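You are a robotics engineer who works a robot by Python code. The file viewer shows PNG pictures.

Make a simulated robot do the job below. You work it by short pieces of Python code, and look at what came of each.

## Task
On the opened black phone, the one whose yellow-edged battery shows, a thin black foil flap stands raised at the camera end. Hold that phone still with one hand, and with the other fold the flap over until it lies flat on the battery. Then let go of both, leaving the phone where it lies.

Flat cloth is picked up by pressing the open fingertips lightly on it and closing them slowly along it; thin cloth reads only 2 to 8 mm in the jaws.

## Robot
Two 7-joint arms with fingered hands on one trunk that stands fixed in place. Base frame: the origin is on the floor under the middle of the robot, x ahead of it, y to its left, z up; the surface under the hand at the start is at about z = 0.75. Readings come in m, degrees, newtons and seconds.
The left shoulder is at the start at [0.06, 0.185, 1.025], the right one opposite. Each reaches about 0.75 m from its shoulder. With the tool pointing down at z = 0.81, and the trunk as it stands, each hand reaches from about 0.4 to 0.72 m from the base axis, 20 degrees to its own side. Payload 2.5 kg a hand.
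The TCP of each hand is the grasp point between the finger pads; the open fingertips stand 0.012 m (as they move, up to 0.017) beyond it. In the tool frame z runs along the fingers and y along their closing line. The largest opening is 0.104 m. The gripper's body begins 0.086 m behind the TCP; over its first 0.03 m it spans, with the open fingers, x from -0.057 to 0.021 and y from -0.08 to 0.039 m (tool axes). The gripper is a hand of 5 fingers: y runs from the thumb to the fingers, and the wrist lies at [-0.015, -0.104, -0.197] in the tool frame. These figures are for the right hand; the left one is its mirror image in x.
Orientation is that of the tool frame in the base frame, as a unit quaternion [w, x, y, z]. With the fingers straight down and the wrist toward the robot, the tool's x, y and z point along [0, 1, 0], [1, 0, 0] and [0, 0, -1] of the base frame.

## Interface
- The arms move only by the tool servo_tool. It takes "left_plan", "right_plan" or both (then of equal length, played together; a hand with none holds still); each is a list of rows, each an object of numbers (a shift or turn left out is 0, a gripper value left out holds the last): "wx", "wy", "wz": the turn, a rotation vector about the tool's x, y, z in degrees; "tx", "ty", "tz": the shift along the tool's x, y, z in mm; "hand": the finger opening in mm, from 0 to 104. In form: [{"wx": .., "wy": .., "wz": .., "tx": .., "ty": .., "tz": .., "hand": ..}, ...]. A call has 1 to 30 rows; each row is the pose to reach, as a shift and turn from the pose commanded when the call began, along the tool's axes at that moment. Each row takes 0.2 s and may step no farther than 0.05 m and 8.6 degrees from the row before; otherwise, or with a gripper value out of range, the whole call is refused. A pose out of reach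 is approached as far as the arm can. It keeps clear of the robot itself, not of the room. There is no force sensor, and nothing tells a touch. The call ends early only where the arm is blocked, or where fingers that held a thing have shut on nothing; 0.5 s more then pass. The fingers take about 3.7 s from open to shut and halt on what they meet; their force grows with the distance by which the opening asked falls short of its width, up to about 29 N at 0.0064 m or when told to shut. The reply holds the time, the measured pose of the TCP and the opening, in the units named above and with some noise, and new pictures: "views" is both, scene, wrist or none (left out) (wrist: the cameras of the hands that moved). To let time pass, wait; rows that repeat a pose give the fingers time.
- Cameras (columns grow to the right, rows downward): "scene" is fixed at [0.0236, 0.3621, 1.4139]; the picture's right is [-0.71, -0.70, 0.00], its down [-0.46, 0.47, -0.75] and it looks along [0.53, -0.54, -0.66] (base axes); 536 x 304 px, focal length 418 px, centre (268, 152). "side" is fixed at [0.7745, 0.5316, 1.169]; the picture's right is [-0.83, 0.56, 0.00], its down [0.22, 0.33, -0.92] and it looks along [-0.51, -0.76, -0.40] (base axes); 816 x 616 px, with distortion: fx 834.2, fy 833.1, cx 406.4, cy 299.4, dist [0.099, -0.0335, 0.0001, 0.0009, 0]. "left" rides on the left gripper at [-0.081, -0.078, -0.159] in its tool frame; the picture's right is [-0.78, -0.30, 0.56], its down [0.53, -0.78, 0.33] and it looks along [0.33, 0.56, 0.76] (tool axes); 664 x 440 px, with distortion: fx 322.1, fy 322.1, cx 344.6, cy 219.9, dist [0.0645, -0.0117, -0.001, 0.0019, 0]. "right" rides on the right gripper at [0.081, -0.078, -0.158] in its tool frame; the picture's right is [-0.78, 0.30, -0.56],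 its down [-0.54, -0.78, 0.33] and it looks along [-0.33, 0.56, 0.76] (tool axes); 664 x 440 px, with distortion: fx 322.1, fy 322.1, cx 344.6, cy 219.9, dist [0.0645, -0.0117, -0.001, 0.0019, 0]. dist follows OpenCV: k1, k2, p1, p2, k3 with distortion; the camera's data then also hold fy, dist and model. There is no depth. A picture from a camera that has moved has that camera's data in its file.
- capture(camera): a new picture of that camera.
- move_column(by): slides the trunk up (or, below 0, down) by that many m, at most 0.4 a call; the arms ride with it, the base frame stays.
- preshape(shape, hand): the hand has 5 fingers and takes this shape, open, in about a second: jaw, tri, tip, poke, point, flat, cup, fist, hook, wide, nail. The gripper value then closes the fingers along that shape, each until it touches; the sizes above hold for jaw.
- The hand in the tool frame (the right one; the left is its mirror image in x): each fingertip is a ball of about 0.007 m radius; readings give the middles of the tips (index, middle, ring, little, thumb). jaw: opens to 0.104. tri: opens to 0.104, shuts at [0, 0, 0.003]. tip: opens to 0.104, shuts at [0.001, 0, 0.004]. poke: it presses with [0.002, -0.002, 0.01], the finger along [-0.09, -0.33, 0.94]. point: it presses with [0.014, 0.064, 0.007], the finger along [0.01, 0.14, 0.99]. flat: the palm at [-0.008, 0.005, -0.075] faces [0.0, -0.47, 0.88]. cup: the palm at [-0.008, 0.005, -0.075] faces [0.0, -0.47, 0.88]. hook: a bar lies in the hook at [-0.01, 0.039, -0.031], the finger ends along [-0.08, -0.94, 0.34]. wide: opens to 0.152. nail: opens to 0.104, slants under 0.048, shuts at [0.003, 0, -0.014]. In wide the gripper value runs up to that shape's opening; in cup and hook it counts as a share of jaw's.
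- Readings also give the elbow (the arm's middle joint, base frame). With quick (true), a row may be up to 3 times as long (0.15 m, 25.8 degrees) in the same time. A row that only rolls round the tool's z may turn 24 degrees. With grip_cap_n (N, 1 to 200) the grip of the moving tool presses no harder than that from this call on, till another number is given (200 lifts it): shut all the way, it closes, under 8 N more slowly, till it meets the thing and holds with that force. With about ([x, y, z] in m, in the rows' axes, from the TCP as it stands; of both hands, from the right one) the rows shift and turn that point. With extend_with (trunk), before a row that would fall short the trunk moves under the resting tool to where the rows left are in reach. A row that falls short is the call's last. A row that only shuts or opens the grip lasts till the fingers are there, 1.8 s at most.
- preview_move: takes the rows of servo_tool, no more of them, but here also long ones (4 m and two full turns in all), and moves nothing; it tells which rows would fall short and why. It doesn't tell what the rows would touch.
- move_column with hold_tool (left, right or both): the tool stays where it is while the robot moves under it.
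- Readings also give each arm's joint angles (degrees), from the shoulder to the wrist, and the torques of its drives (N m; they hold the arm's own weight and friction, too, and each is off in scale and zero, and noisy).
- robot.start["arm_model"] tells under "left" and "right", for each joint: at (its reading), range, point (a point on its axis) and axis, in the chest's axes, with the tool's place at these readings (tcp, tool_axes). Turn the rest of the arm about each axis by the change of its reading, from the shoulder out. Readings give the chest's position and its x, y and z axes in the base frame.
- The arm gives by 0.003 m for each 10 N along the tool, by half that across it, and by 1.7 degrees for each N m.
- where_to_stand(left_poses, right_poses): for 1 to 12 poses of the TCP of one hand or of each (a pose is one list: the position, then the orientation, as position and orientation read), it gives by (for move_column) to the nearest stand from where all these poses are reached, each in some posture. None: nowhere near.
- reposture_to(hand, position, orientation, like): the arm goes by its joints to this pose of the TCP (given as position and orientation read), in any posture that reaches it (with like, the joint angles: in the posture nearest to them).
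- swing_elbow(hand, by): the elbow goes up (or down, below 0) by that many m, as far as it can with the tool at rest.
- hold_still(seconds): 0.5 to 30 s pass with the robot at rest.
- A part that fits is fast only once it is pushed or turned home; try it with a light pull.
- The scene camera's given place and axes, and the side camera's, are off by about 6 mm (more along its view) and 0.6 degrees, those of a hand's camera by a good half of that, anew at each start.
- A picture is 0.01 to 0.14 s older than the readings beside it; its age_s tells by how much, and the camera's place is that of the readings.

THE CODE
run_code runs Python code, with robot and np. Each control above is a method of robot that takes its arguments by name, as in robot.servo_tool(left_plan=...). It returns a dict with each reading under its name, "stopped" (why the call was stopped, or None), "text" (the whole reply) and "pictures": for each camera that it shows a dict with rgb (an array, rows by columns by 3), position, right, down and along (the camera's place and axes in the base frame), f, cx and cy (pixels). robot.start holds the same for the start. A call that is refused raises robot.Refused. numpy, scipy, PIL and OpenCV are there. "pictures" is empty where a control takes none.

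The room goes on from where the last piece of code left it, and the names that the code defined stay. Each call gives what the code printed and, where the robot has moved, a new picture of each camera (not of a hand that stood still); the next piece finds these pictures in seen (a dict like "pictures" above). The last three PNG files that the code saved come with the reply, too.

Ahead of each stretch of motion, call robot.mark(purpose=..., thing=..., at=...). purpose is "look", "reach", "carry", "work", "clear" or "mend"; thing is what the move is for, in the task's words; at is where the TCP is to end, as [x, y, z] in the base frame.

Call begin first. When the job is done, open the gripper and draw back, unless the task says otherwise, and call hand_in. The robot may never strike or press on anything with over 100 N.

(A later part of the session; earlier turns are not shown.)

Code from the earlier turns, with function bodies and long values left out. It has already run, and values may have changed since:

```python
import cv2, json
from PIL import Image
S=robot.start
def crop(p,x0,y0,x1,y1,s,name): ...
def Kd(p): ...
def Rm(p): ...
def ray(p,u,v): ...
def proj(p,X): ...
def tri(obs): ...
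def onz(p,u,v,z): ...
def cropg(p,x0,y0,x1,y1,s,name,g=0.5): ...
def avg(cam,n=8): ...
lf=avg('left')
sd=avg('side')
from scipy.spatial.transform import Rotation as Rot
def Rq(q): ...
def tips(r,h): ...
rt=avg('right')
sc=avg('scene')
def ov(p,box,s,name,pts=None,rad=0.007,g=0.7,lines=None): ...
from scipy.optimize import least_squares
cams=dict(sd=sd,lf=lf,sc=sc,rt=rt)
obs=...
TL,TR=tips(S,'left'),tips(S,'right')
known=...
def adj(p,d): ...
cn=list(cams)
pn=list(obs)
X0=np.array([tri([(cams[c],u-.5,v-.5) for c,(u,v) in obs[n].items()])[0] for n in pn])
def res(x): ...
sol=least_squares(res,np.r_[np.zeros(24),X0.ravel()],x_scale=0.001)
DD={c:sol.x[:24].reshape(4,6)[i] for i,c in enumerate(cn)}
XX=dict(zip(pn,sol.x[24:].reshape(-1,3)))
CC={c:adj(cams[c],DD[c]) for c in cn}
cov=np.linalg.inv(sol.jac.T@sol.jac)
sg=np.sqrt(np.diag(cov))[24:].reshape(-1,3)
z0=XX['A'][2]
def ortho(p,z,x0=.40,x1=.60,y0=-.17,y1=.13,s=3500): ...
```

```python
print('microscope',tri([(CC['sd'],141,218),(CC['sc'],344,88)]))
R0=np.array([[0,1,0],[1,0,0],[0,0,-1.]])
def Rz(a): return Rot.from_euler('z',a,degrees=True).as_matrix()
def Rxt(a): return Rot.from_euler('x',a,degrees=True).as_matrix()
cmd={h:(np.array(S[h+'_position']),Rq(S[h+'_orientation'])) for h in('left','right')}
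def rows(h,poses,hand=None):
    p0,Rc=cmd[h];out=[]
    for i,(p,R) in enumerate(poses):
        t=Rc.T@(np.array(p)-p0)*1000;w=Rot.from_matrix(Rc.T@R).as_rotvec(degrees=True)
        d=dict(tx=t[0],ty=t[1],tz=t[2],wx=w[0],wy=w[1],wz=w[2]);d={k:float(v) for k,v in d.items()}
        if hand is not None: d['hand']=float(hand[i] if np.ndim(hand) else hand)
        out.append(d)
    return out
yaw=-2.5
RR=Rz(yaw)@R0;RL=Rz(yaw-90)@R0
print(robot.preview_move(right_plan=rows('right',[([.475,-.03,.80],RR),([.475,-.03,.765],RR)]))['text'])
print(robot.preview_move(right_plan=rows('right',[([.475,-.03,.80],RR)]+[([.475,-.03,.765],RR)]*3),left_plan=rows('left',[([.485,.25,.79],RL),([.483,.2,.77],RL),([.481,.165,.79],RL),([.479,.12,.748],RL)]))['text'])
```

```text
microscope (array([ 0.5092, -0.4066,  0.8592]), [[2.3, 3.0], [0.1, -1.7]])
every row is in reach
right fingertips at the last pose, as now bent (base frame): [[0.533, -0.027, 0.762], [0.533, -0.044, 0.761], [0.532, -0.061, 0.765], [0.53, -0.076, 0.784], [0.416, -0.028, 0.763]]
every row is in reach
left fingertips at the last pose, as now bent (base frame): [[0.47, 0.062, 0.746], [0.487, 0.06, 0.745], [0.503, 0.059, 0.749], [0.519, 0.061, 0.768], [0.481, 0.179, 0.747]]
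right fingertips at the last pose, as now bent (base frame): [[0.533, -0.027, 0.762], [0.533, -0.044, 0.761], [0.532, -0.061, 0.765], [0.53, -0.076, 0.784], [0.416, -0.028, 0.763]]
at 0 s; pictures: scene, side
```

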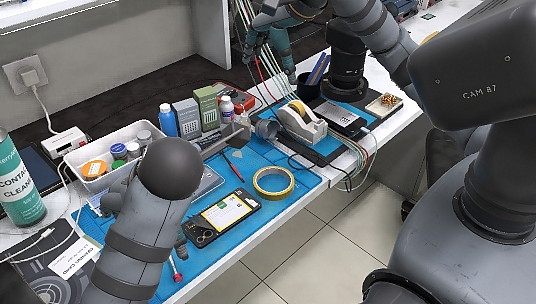

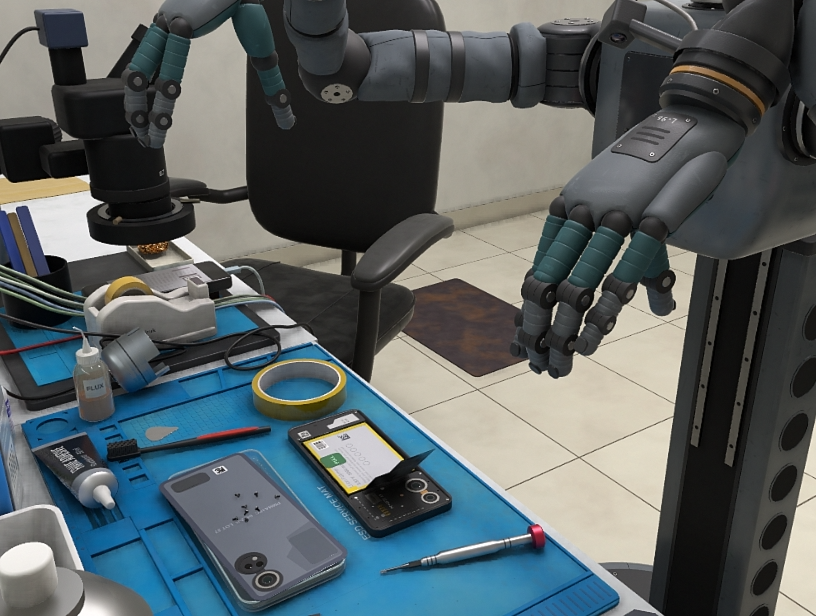

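```python
robot.mark(purpose="reach",thing="opened black phone",at=[0.475,-0.03,0.766])
r=robot.preshape(shape="tri",hand="right")
robot.mark(purpose="reach",thing="black foil flap",at=[0.485,0.24,0.78])
r=robot.preshape(shape="flat",hand="left")
print(r['text'])
```

```text
clock: 1.8
left_position: [0.4014, 0.1964, 0.9358]
left_orientation: [-0.001, 0.707, 0.707, -0.001]
left_finger_gap: 0.0
left_shape: flat
left_fingertips: [[-0.0111, 0.0934, -0.0203], [0.0115, 0.104, -0.018], [0.0328, 0.0944, -0.0208], [0.0529, 0.072, -0.0326], [-0.0491, 0.052, -0.0454]]
left_joint angles: [62.9, 50.0, -27.0, 130.0, 64.1, -115.4, 52.5]
left_joint torques: [8.49, 1.67, 3.35, 0.29, -0.58, 0.57, -0.01]
left_elbow: [0.2276, 0.3846, 0.9604]
right_position: [0.5089, -0.1396, 1.0147]
right_orientation: [0.0, 0.707, 0.707, -0.002]
right_finger_gap: 0.1018
right_shape: tri
right_fingertips: [[0.0096, 0.0581, 0.0026], [-0.009, 0.0594, 0.0038], [-0.0253, -0.0071, -0.0547], [-0.0356, -0.0078, -0.0618], [-0.0002, -0.0597, 0.0018]]
right_joint angles: [87.8, 29.1, -42.9, 93.0, 54.6, -112.7, 42.1]
right_joint torques: [13.63, 0.38, 2.89, 0.9, -0.35, 0.67, -0.03]
right_elbow: [0.3026, -0.3046, 1.0321]
trunk travel left (down, up): [-0.58, 0.27]
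chest position: [0.004, -0.0004, 1.026]
chest axes: [[1.0, 0.0, -0.0039], [0.0, 1.0, -0.0004], [0.0039, 0.0004, 1.0]]
at 2 s; pictures: scene, left, side
```

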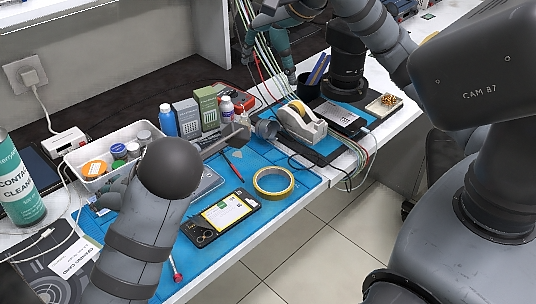

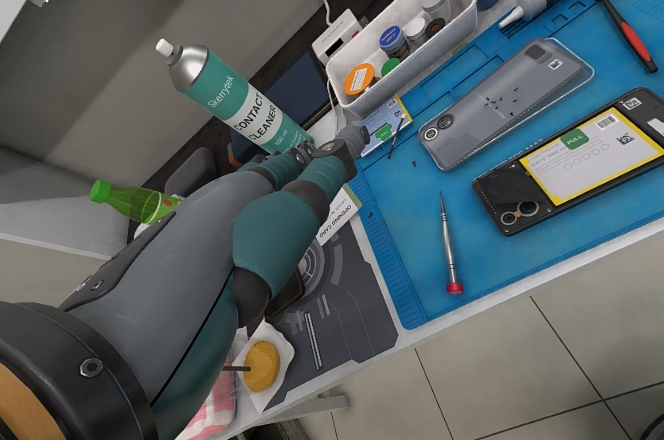

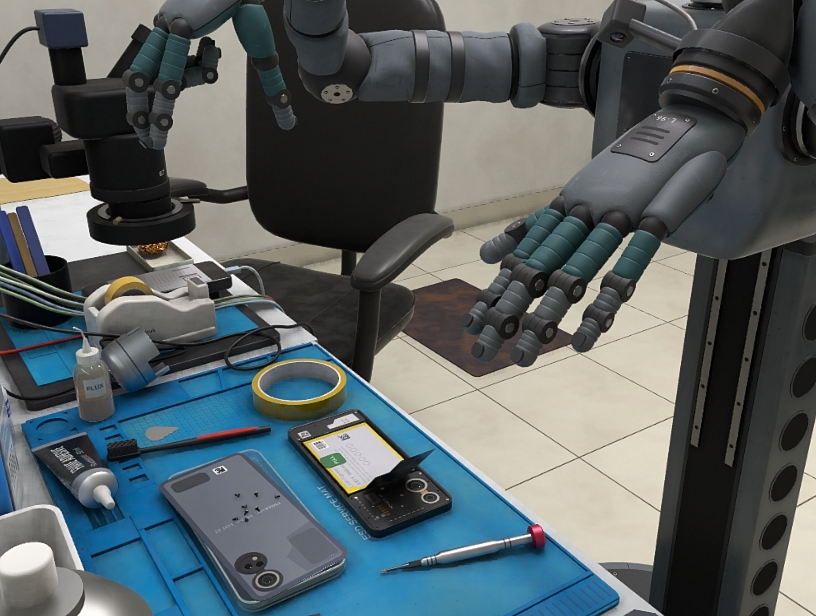

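```python
from scipy.spatial.transform import Slerp
cmd={'left':(np.array([.4012,.1964,.9357]),R0),'right':(np.array([.509,-.140,1.0155]),R0)}
def go(left=None,right=None,lh=None,rh=None,**k):
    a={}
    if left: a['left_plan']=rows('left',left,lh)
    if right: a['right_plan']=rows('right',right,rh)
    r=robot.servo_tool(**a,**k)
    if left: cmd['left']=(np.array(left[-1][0]),left[-1][1])
    if right: cmd['right']=(np.array(right[-1][0]),right[-1][1])
    return r
def ease(n):
    v=np.minimum(np.minimum(np.arange(1,n+1),np.arange(n,0,-1))/3.,1);return np.cumsum(v)/v.sum()
mt=np.array([.0115,.104,-.018])
n=15;s=ease(n)
m0=cmd['left'][0]+R0@mt;m1=np.array([.478,.128,.792])
Lp=[];Rp=[]
pr0=cmd['right'][0];pr1=np.array([.4751,-.031,.786])
for t in s:
    R=Rz((yaw-90)*t)@R0;m=m0+(m1-m0)*t
    Lp.append((m-R@mt,R))
    txy=1-(1-t)**1.6
    Rp.append((pr0+(pr1-pr0)*np.array([txy,txy,t]),Rz(yaw*t)@R0))
rh=list(np.linspace(102,88,5))+[88]*(n-5)
pv=robot.preview_move(left_plan=rows('left',Lp),right_plan=rows('right',Rp,rh));print(pv['text'])
if pv['text'].startswith('every row'):
    robot.mark(purpose="reach",thing="opened black phone",at=[0.475,-0.031,0.766])
    r=go(Lp,Rp,rh=rh);print(r['text']);print(cmd);print(tips(r,'left'));print(tips(r,'right'))
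```

```text
every row is in reach
left fingertips at the last pose, as now bent (base frame): [[0.454, 0.139, 0.796], [0.476, 0.128, 0.793], [0.498, 0.136, 0.796], [0.519, 0.158, 0.807], [0.418, 0.182, 0.82]]
right fingertips at the last pose, as now bent (base frame): [[0.532, -0.025, 0.784], [0.533, -0.044, 0.783], [0.466, -0.057, 0.842], [0.465, -0.068, 0.849], [0.414, -0.029, 0.785]]
clock: 6.0
left_position: [0.4695, 0.2319, 0.7745]
left_orientation: [0.002, 1.0, -0.021, 0.0]
left_finger_gap: 0.0
left_shape: flat
left_fingertips: [[-0.0111, 0.0934, -0.0203], [0.0096, 0.1059, -0.0196], [0.0319, 0.0985, -0.023], [0.0543, 0.074, -0.0348], [-0.0413, 0.0563, -0.0472]]
left_joint angles: [54.3, 42.5, -34.9, 69.3, 91.9, -97.9, -75.5]
left_joint torques: [10.66, 2.4, 3.63, 2.3, 0.87, 0.12, 0.02]
left_elbow: [0.2369, 0.3594, 0.9184]
right_position: [0.4753, -0.0322, 0.7867]
right_orientation: [0.001, 0.723, 0.691, -0.002]
right_finger_gap: 0.0886
right_shape: tri
right_fingertips: [[0.009, 0.0516, 0.0038], [-0.0095, 0.0517, 0.0039], [-0.0253, -0.0071, -0.0547], [-0.0369, -0.008, -0.0608], [-0.0002, -0.0524, 0.0037]]
right_joint angles: [68.3, 25.5, -73.6, 108.3, 36.4, -94.3, 75.3]
right_joint torques: [13.28, 0.33, 3.22, 2.05, -0.5, 0.14, -0.06]
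right_elbow: [0.296, -0.2837, 0.9379]
left joints allow a turn about the tool's z of: [90.0, -140.0]
right joints allow a turn about the tool's z of: [120.0, -150.0]
trunk travel left (down, up): [-0.58, 0.27]
chest position: [0.0043, 0.0002, 1.0264]
chest axes: [[1.0, 0.0, -0.0042], [0.0, 1.0, -0.001], [0.0042, 0.001, 1.0]]
{'left': (array([0.471 , 0.2324, 0.774 ]), array([[ 0.999 , -0.0436,  0.    ],
       [-0.0436, -0.999 ,  0.    ],
       [ 0.    ,  0.    , -1.    ]])), 'right': (array([ 0.4751, -0.031 ,  0.786 ]), array([[ 0.0436,  0.999 ,  0.    ],
       [ 0.999 , -0.0436,  0.    ],
       [ 0.    ,  0.    , -1.    ]]))}
[[0.4545 0.1391 0.7952]
 [0.4746 0.1258 0.7945]
 [0.4972 0.1322 0.7979]
 [0.5206 0.1558 0.8096]
 [0.4259 0.1776 0.8219]]
[[ 0.5272 -0.0256  0.7828]
 [ 0.5265 -0.044   0.7828]
 [ 0.4671 -0.0569  0.8415]
 [ 0.4657 -0.0684  0.8477]
 [ 0.4229 -0.03    0.7831]]
at 6 s; pictures: scene, right, left, side
```

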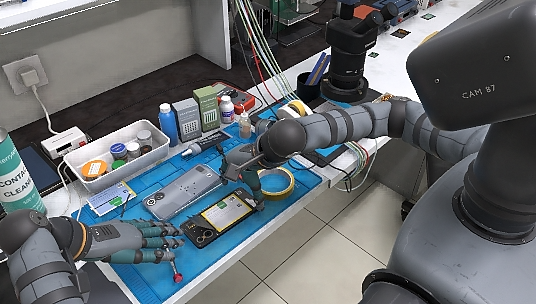

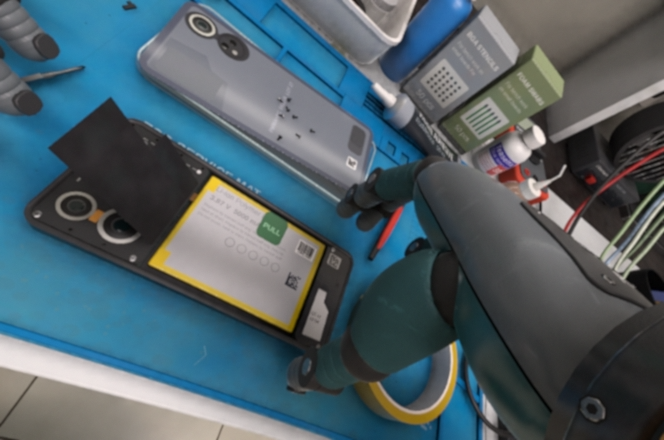

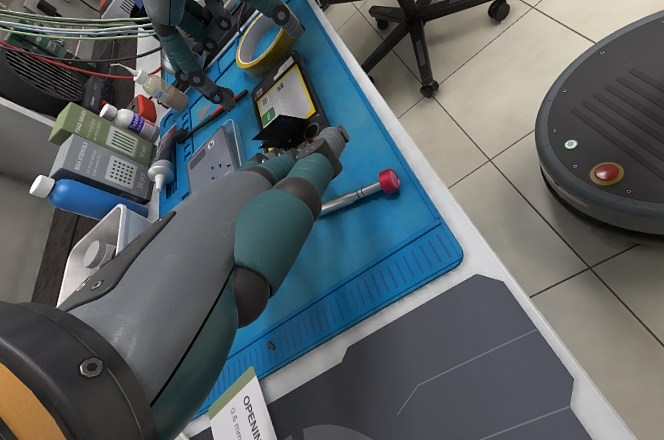

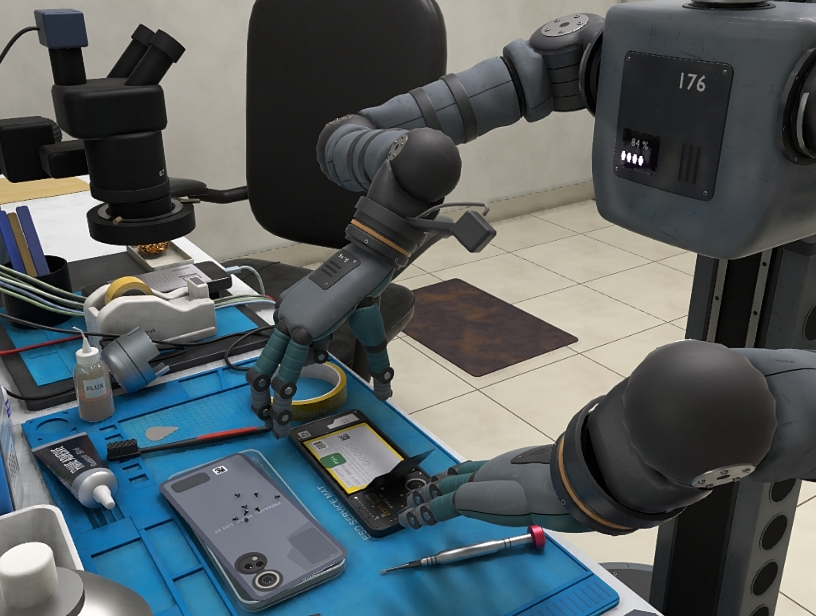

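```python
key=dict(side='sd',left='lf',right='rt',scene='sc')
def cam(n,k=6): return adj(avg(n,k),DD[key[n]])
r2,l2,s2=cam('right'),cam('left'),cam('side')
bat=[XX[k] for k in 'ABDCA'];fl=[[.4566,.060,.7605],XX['F1'],XX['F2'],[.4938,.0911,.7953],[.5002,.0806,.7873],[.5008,.058,.7605]]
allt=np.r_[tips(r,'left'),tips(r,'right')]
ov(r2,(0,0,400,410),3,'a.png',allt,lines=[bat,fl],g=.5)
ov(l2,(190,0,360,170),6,'b.png',allt,lines=[bat,fl],g=.5)
ov(s2,(240,360,480,550),5,'c.png',allt,lines=[bat,fl],g=.5)
```

```text
at 6 s; pictures: a.png, b.png, c.png
```

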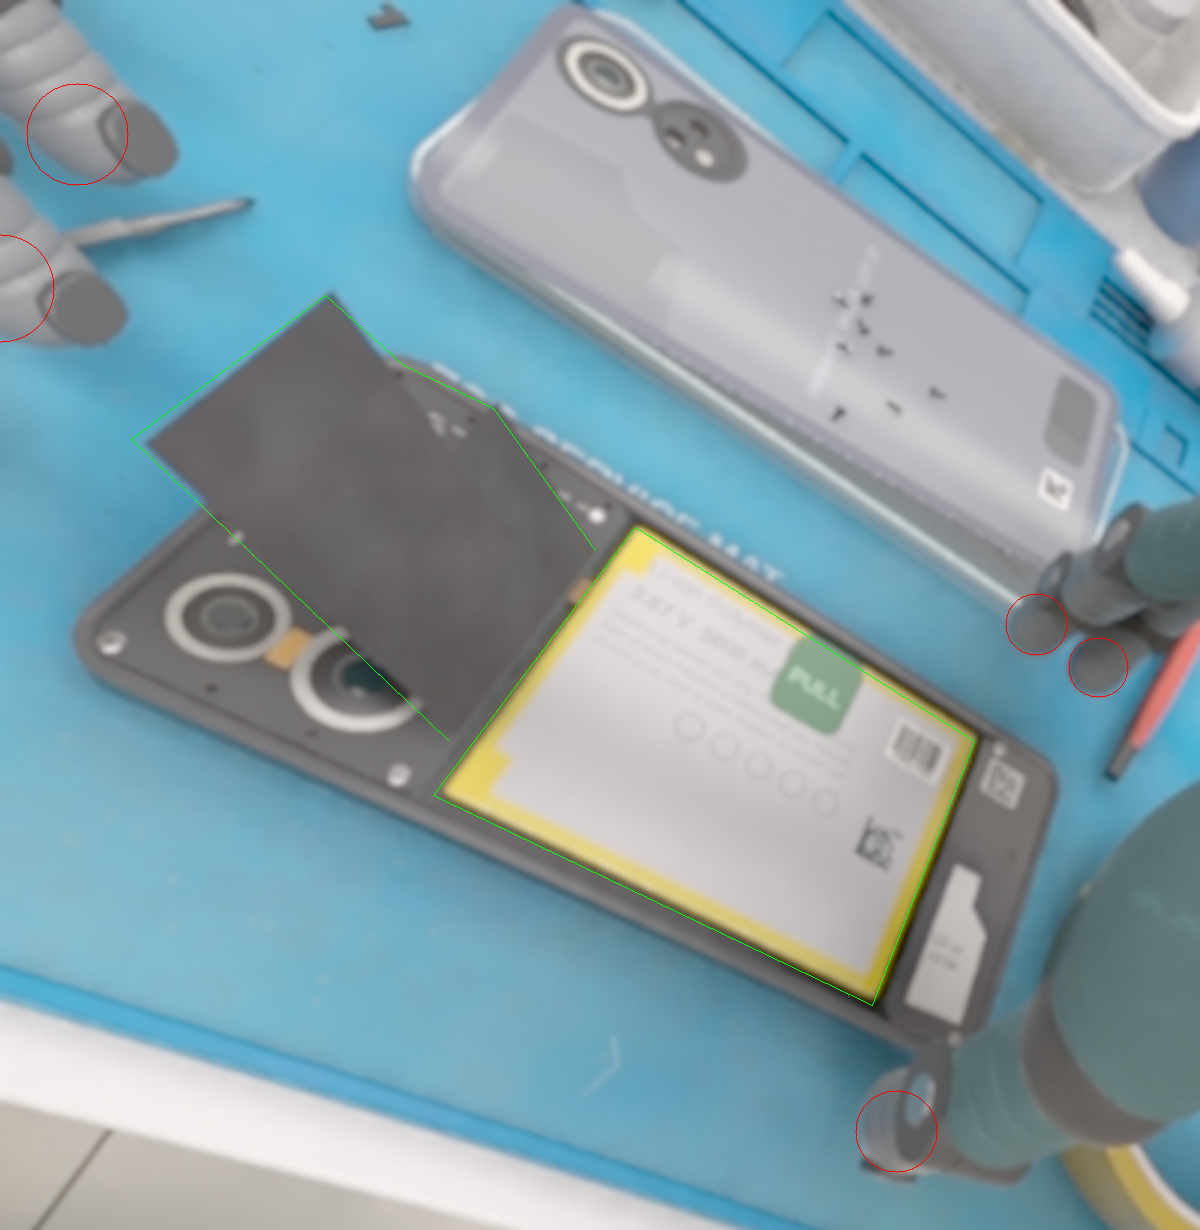

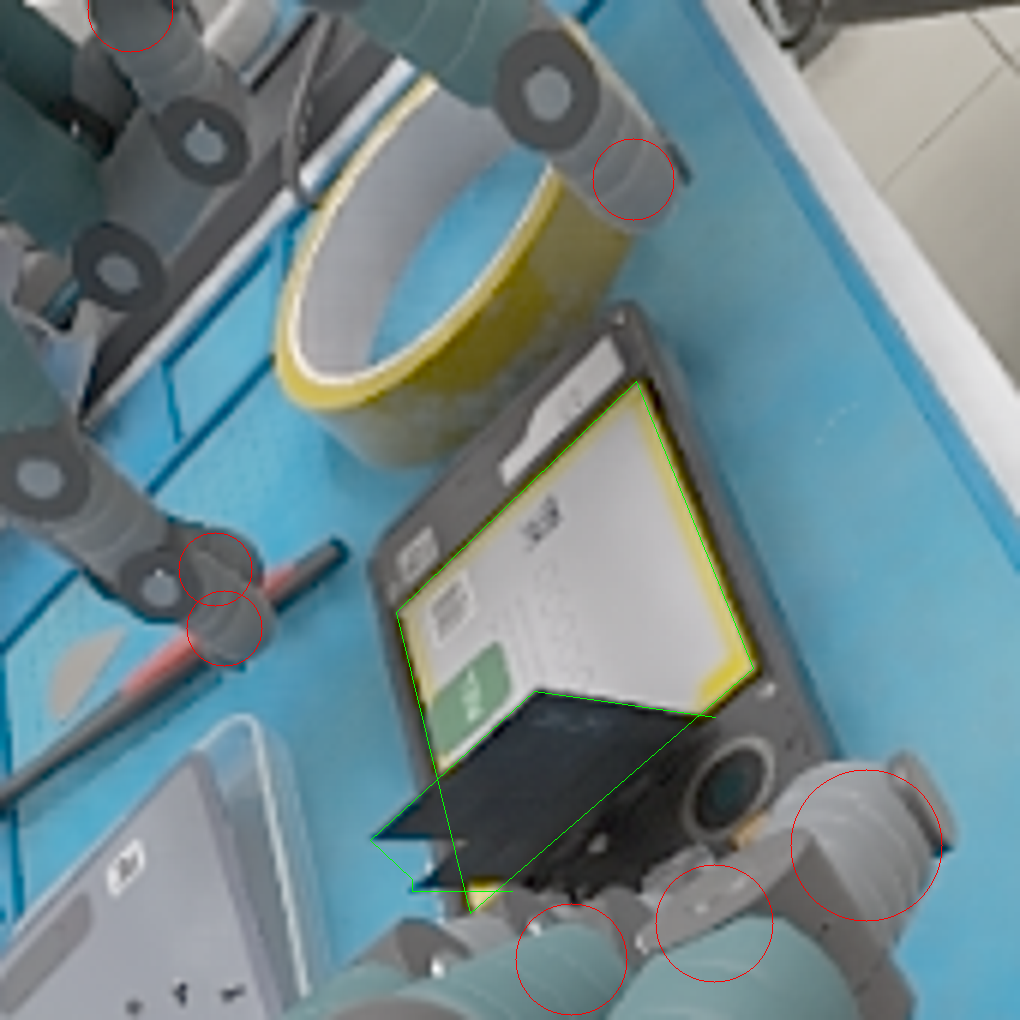

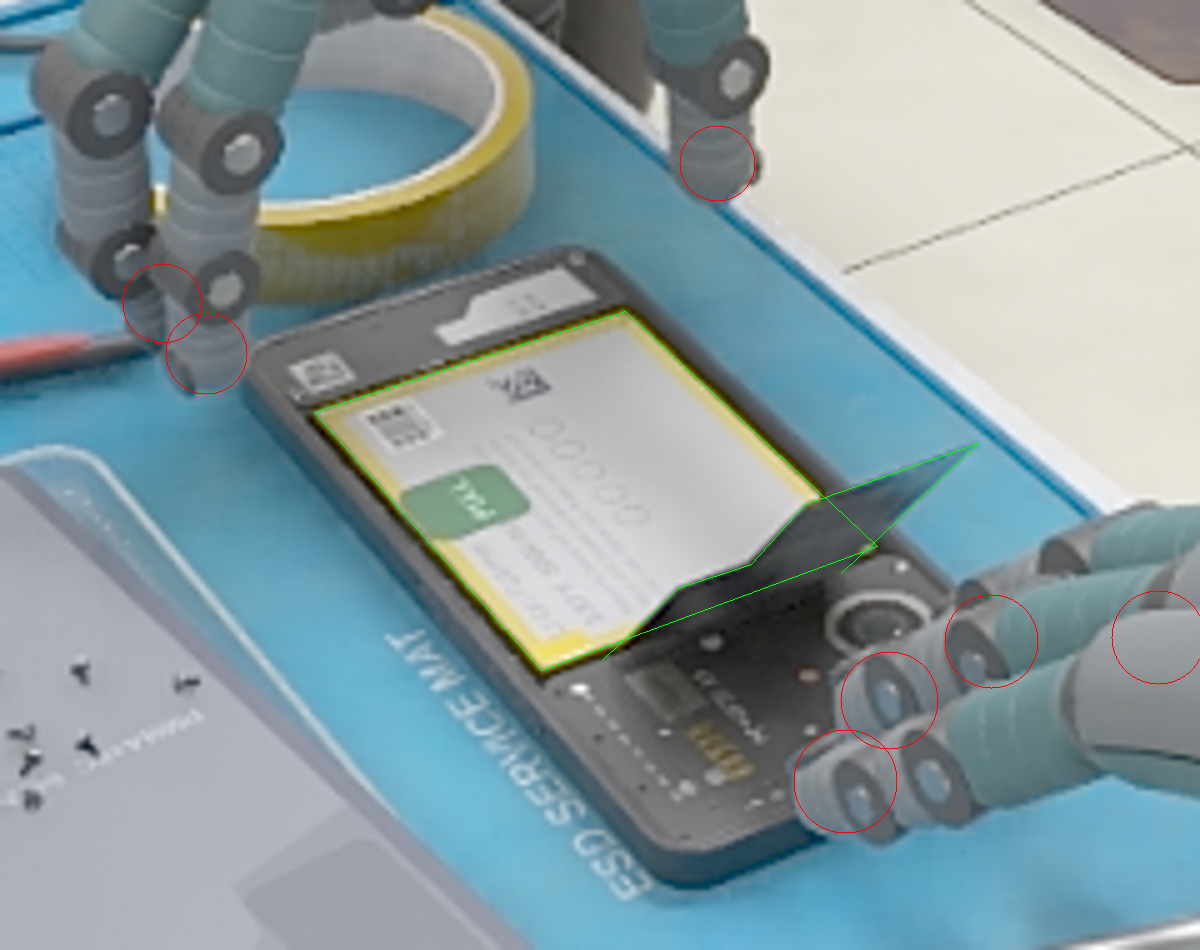

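```python
robot.mark(purpose="reach",thing="opened black phone",at=[0.475,-0.030,0.764])
pg=np.array([.4754,-.030,.7638])
Rp=[(pr1+(pg-pr1)*t,RR) for t in(.4,.8,1,1,1)]
r=go(right=Rp,rh=[88,88,88,78,60],grip_cap_n=8)
print(r['text']);print(tips(r,'right'))
r2,l2,s2=cam('right'),cam('left'),cam('side')
allt=np.r_[tips(r,'left'),tips(r,'right')]
ov(r2,(0,40,420,410),3,'a.png',allt,lines=[bat,fl],g=.5)
ov(l2,(190,0,360,170),6,'b.png',allt,lines=[bat,fl],g=.5)
ov(s2,(240,360,480,550),5,'c.png',allt,lines=[bat,fl],g=.5)
```

```text
clock: 8.2
left_position: [0.4696, 0.232, 0.7745]
left_orientation: [0.002, 1.0, -0.021, 0.0]
left_finger_gap: 0.0
left_shape: flat
left_fingertips: [[-0.0111, 0.0934, -0.0203], [0.0096, 0.1059, -0.0196], [0.0319, 0.0985, -0.023], [0.0543, 0.074, -0.0348], [-0.0413, 0.0563, -0.0472]]
left_joint angles: [54.3, 42.5, -34.9, 69.2, 91.9, -97.9, -75.6]
left_joint torques: [10.97, 2.57, 3.45, 2.41, 0.89, 0.13, 0.01]
left_elbow: [0.2392, 0.3597, 0.9178]
right_position: [0.4752, -0.0309, 0.7651]
right_orientation: [0.002, 0.723, 0.691, -0.002]
right_finger_gap: 0.0727
right_shape: tri
right_fingertips: [[0.0093, 0.0423, 0.004], [-0.0087, 0.0423, 0.0041], [-0.0252, -0.0073, -0.0623], [-0.0361, -0.0083, -0.0676], [-0.0004, -0.0416, 0.0039]]
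right_joint angles: [66.8, 25.7, -76.3, 107.2, 34.1, -91.3, 76.7]
right_joint torques: [12.23, -0.43, 2.87, 1.6, -0.4, 0.16, -0.06]
right_elbow: [0.2914, -0.2868, 0.9294]
right joints allow a turn about the tool's z of: [120.0, -150.0]
trunk travel left (down, up): [-0.58, 0.27]
chest position: [0.0043, 0.0002, 1.0265]
chest axes: [[1.0, 0.0, -0.0042], [0.0, 1.0, -0.001], [0.0042, 0.001, 1.0]]
[[ 0.5179 -0.0235  0.7611]
 [ 0.5171 -0.0415  0.7611]
 [ 0.4668 -0.0554  0.8275]
 [ 0.4653 -0.0662  0.8329]
 [ 0.4336 -0.0294  0.7612]]
at 8 s; pictures: scene, right, side, a.png, b.png, c.png
```

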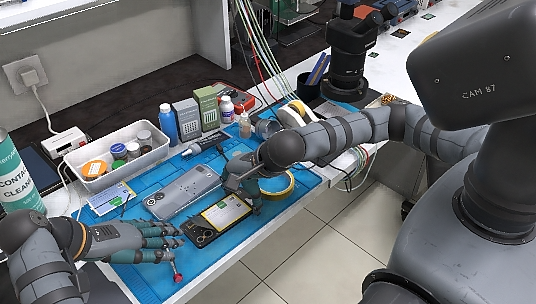

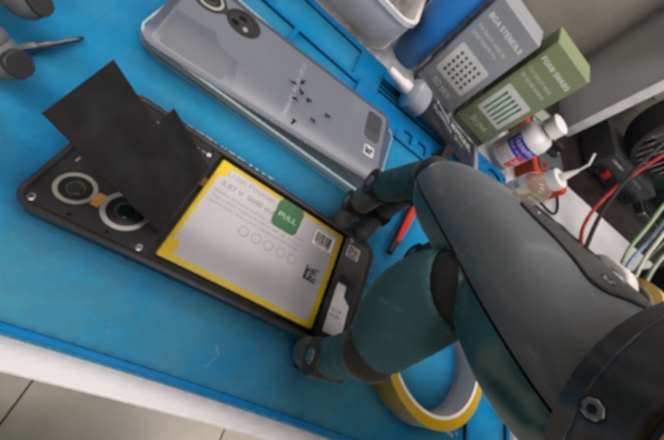

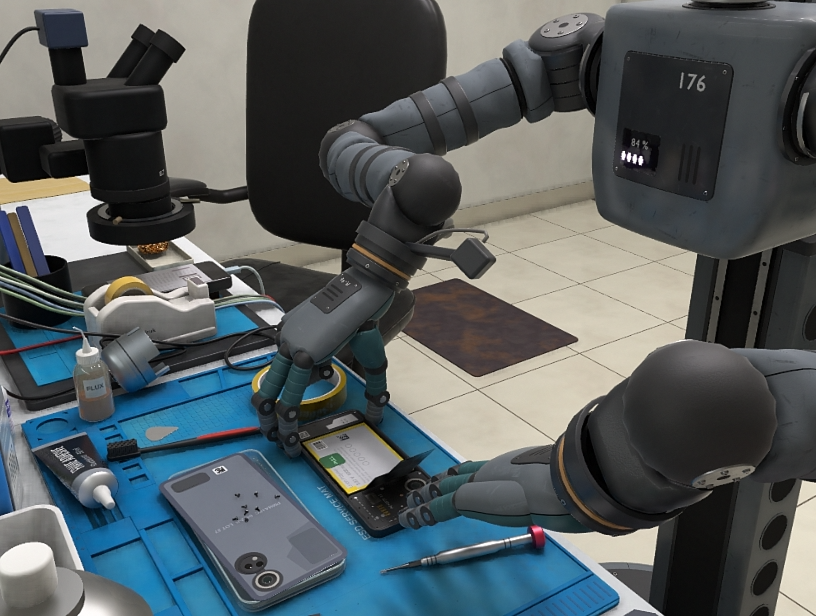

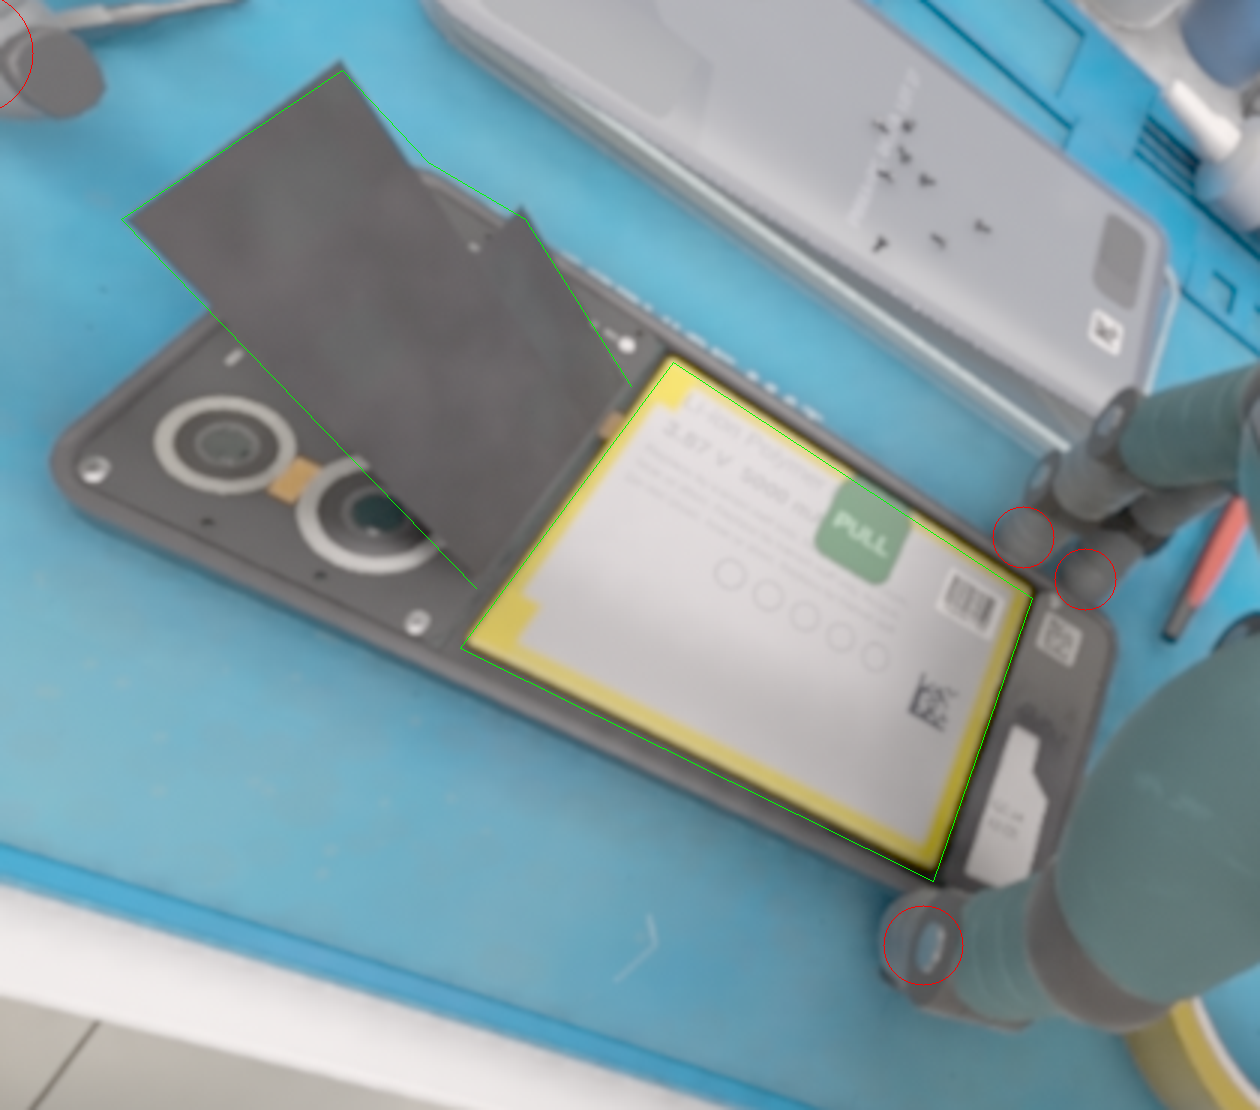

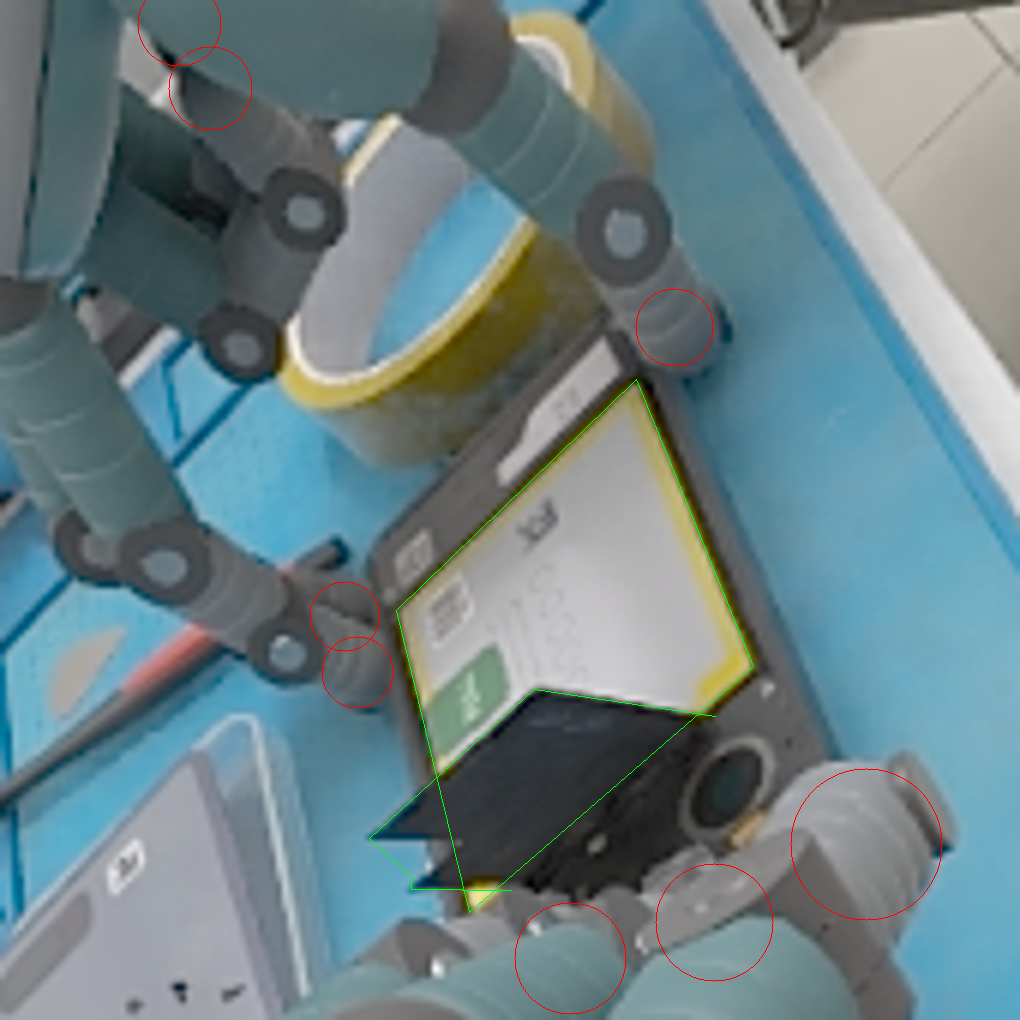

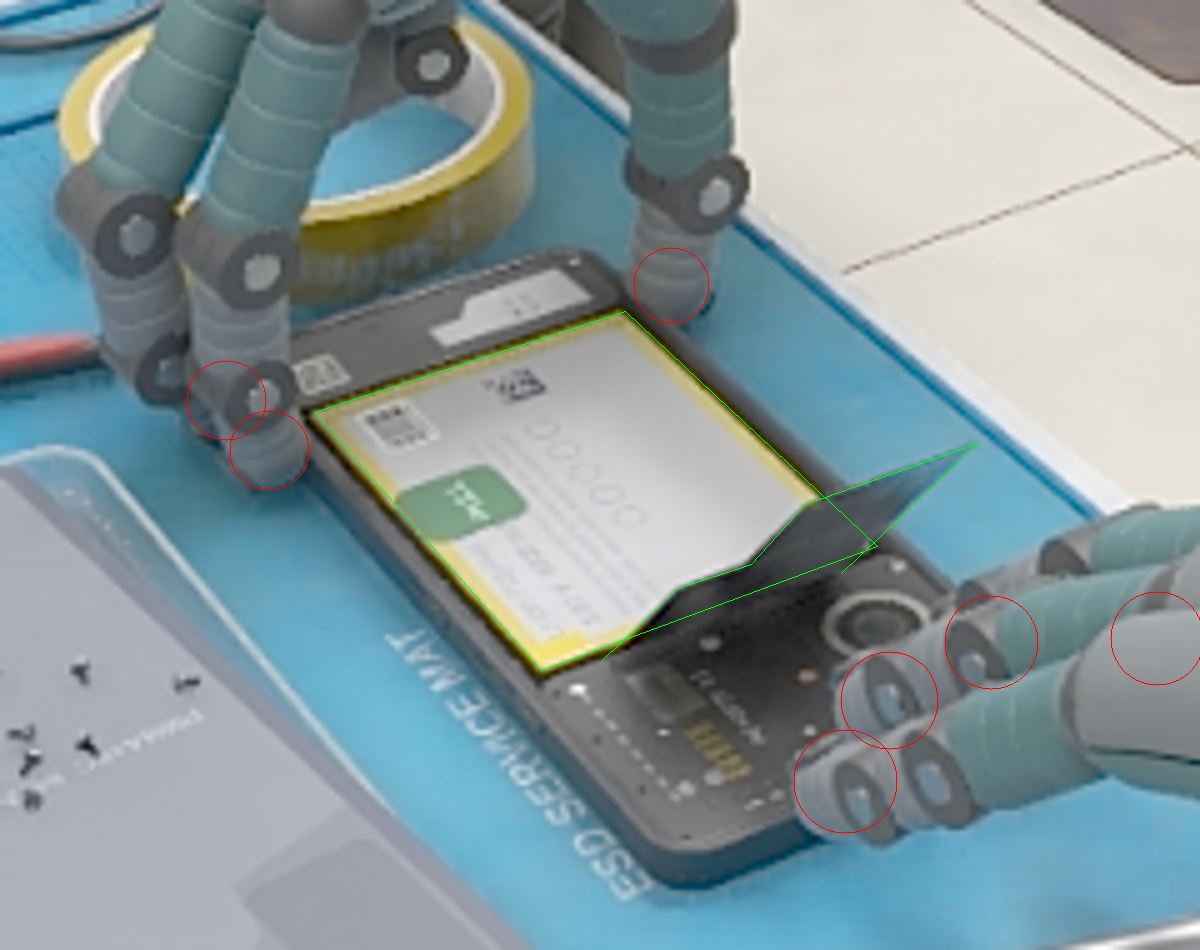

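```python
mt=np.array([.0096,.1059,-.0196]);off=np.array([-.0013,-.0004,.0008])
H=np.array([.4732,.0592,.7607]);u=np.array([.0436,.999,0]);ez=np.array([0,0,1.])
def arc(th,rho=.045,d=.0078):
    a=np.radians(th);return H+rho*(-np.cos(a)*u+np.sin(a)*ez)+d*(np.sin(a)*u+np.cos(a)*ez)
def LP(m): return (np.array(m)-off-RL@mt,RL)
mnow=cmd['left'][0]+RL@mt+off
ms=[mnow+(arc(130)-mnow)*t for t in(.3,.68,1)]+[arc(t) for t in(120,109,98,87,76,65,54,43,32,22,13,6,1)]
Lp=[LP(m) for m in ms]
pv=robot.preview_move(left_plan=rows('left',Lp));print(pv['text'])
if pv['text'].startswith('every row'):
    robot.mark(purpose="work",thing="black foil flap",at=[float(v) for v in Lp[-1][0]])
    r=go(left=Lp);print(r['text']);print(cmd['left'][0],ms[-1]);print(tips(r,'left'))
    r2,l2,s2=cam('right'),cam('left'),cam('side')
    allt=np.r_[tips(r,'left'),tips(r,'right')]
    ov(r2,(0,40,420,410),3,'a.png',allt,lines=[bat],g=.5)
    ov(l2,(200,30,420,220),5,'b.png',allt,lines=[bat],g=.5)
    ov(s2,(240,360,480,550),5,'c.png',allt,lines=[bat],g=.5)
```

```text
every row is in reach
left fingertips at the last pose, as now bent (base frame): [[0.451, 0.027, 0.77], [0.471, 0.015, 0.769], [0.495, 0.022, 0.772], [0.517, 0.045, 0.783], [0.423, 0.066, 0.796]]
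clock: 11.8
left_position: [0.4666, 0.1216, 0.7496]
left_orientation: [0.001, 1.0, -0.021, 0.0]
left_finger_gap: 0.0
left_shape: flat
left_fingertips: [[-0.0111, 0.0934, -0.0203], [0.0096, 0.1059, -0.0196], [0.0319, 0.0985, -0.023], [0.0543, 0.074, -0.0348], [-0.0413, 0.0563, -0.0472]]
left_joint angles: [50.8, 32.5, -39.3, 79.0, 85.1, -89.3, -61.8]
left_joint torques: [10.71, 0.86, 3.54, 3.17, 0.74, 0.36, 0.04]
left_elbow: [0.2525, 0.3178, 0.8885]
right_position: [0.475, -0.0309, 0.7652]
right_orientation: [0.002, 0.723, 0.691, -0.002]
right_finger_gap: 0.0723
right_shape: tri
right_fingertips: [[0.0078, 0.0412, 0.0037], [-0.0092, 0.0424, 0.0035], [-0.0251, -0.0054, -0.0652], [-0.0372, -0.0045, -0.0713], [-0.0004, -0.0416, 0.0039]]
right_joint angles: [66.8, 25.6, -76.4, 107.3, 34.1, -91.3, 76.7]
right_joint torques: [12.74, -0.04, 3.04, 1.3, -0.34, 0.08, -0.04]
right_elbow: [0.2914, -0.2868, 0.9294]
left joints allow a turn about the tool's z of: [110.0, -130.0]
trunk travel left (down, up): [-0.58, 0.27]
chest position: [0.0044, -0.0002, 1.0265]
chest axes: [[1.0, 0.0, -0.0042], [0.0, 1.0, -0.0006], [0.0042, 0.0006, 1.0]]
[0.4676 0.121  0.7489] [0.4712 0.0144 0.7693]
[[0.4516 0.0288 0.7701]
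 [0.4717 0.0154 0.7694]
 [0.4943 0.0219 0.7728]
 [0.5177 0.0455 0.7846]
 [0.423  0.0672 0.7969]]
at 12 s; pictures: scene, left, side, a.png, b.png, c.png
```

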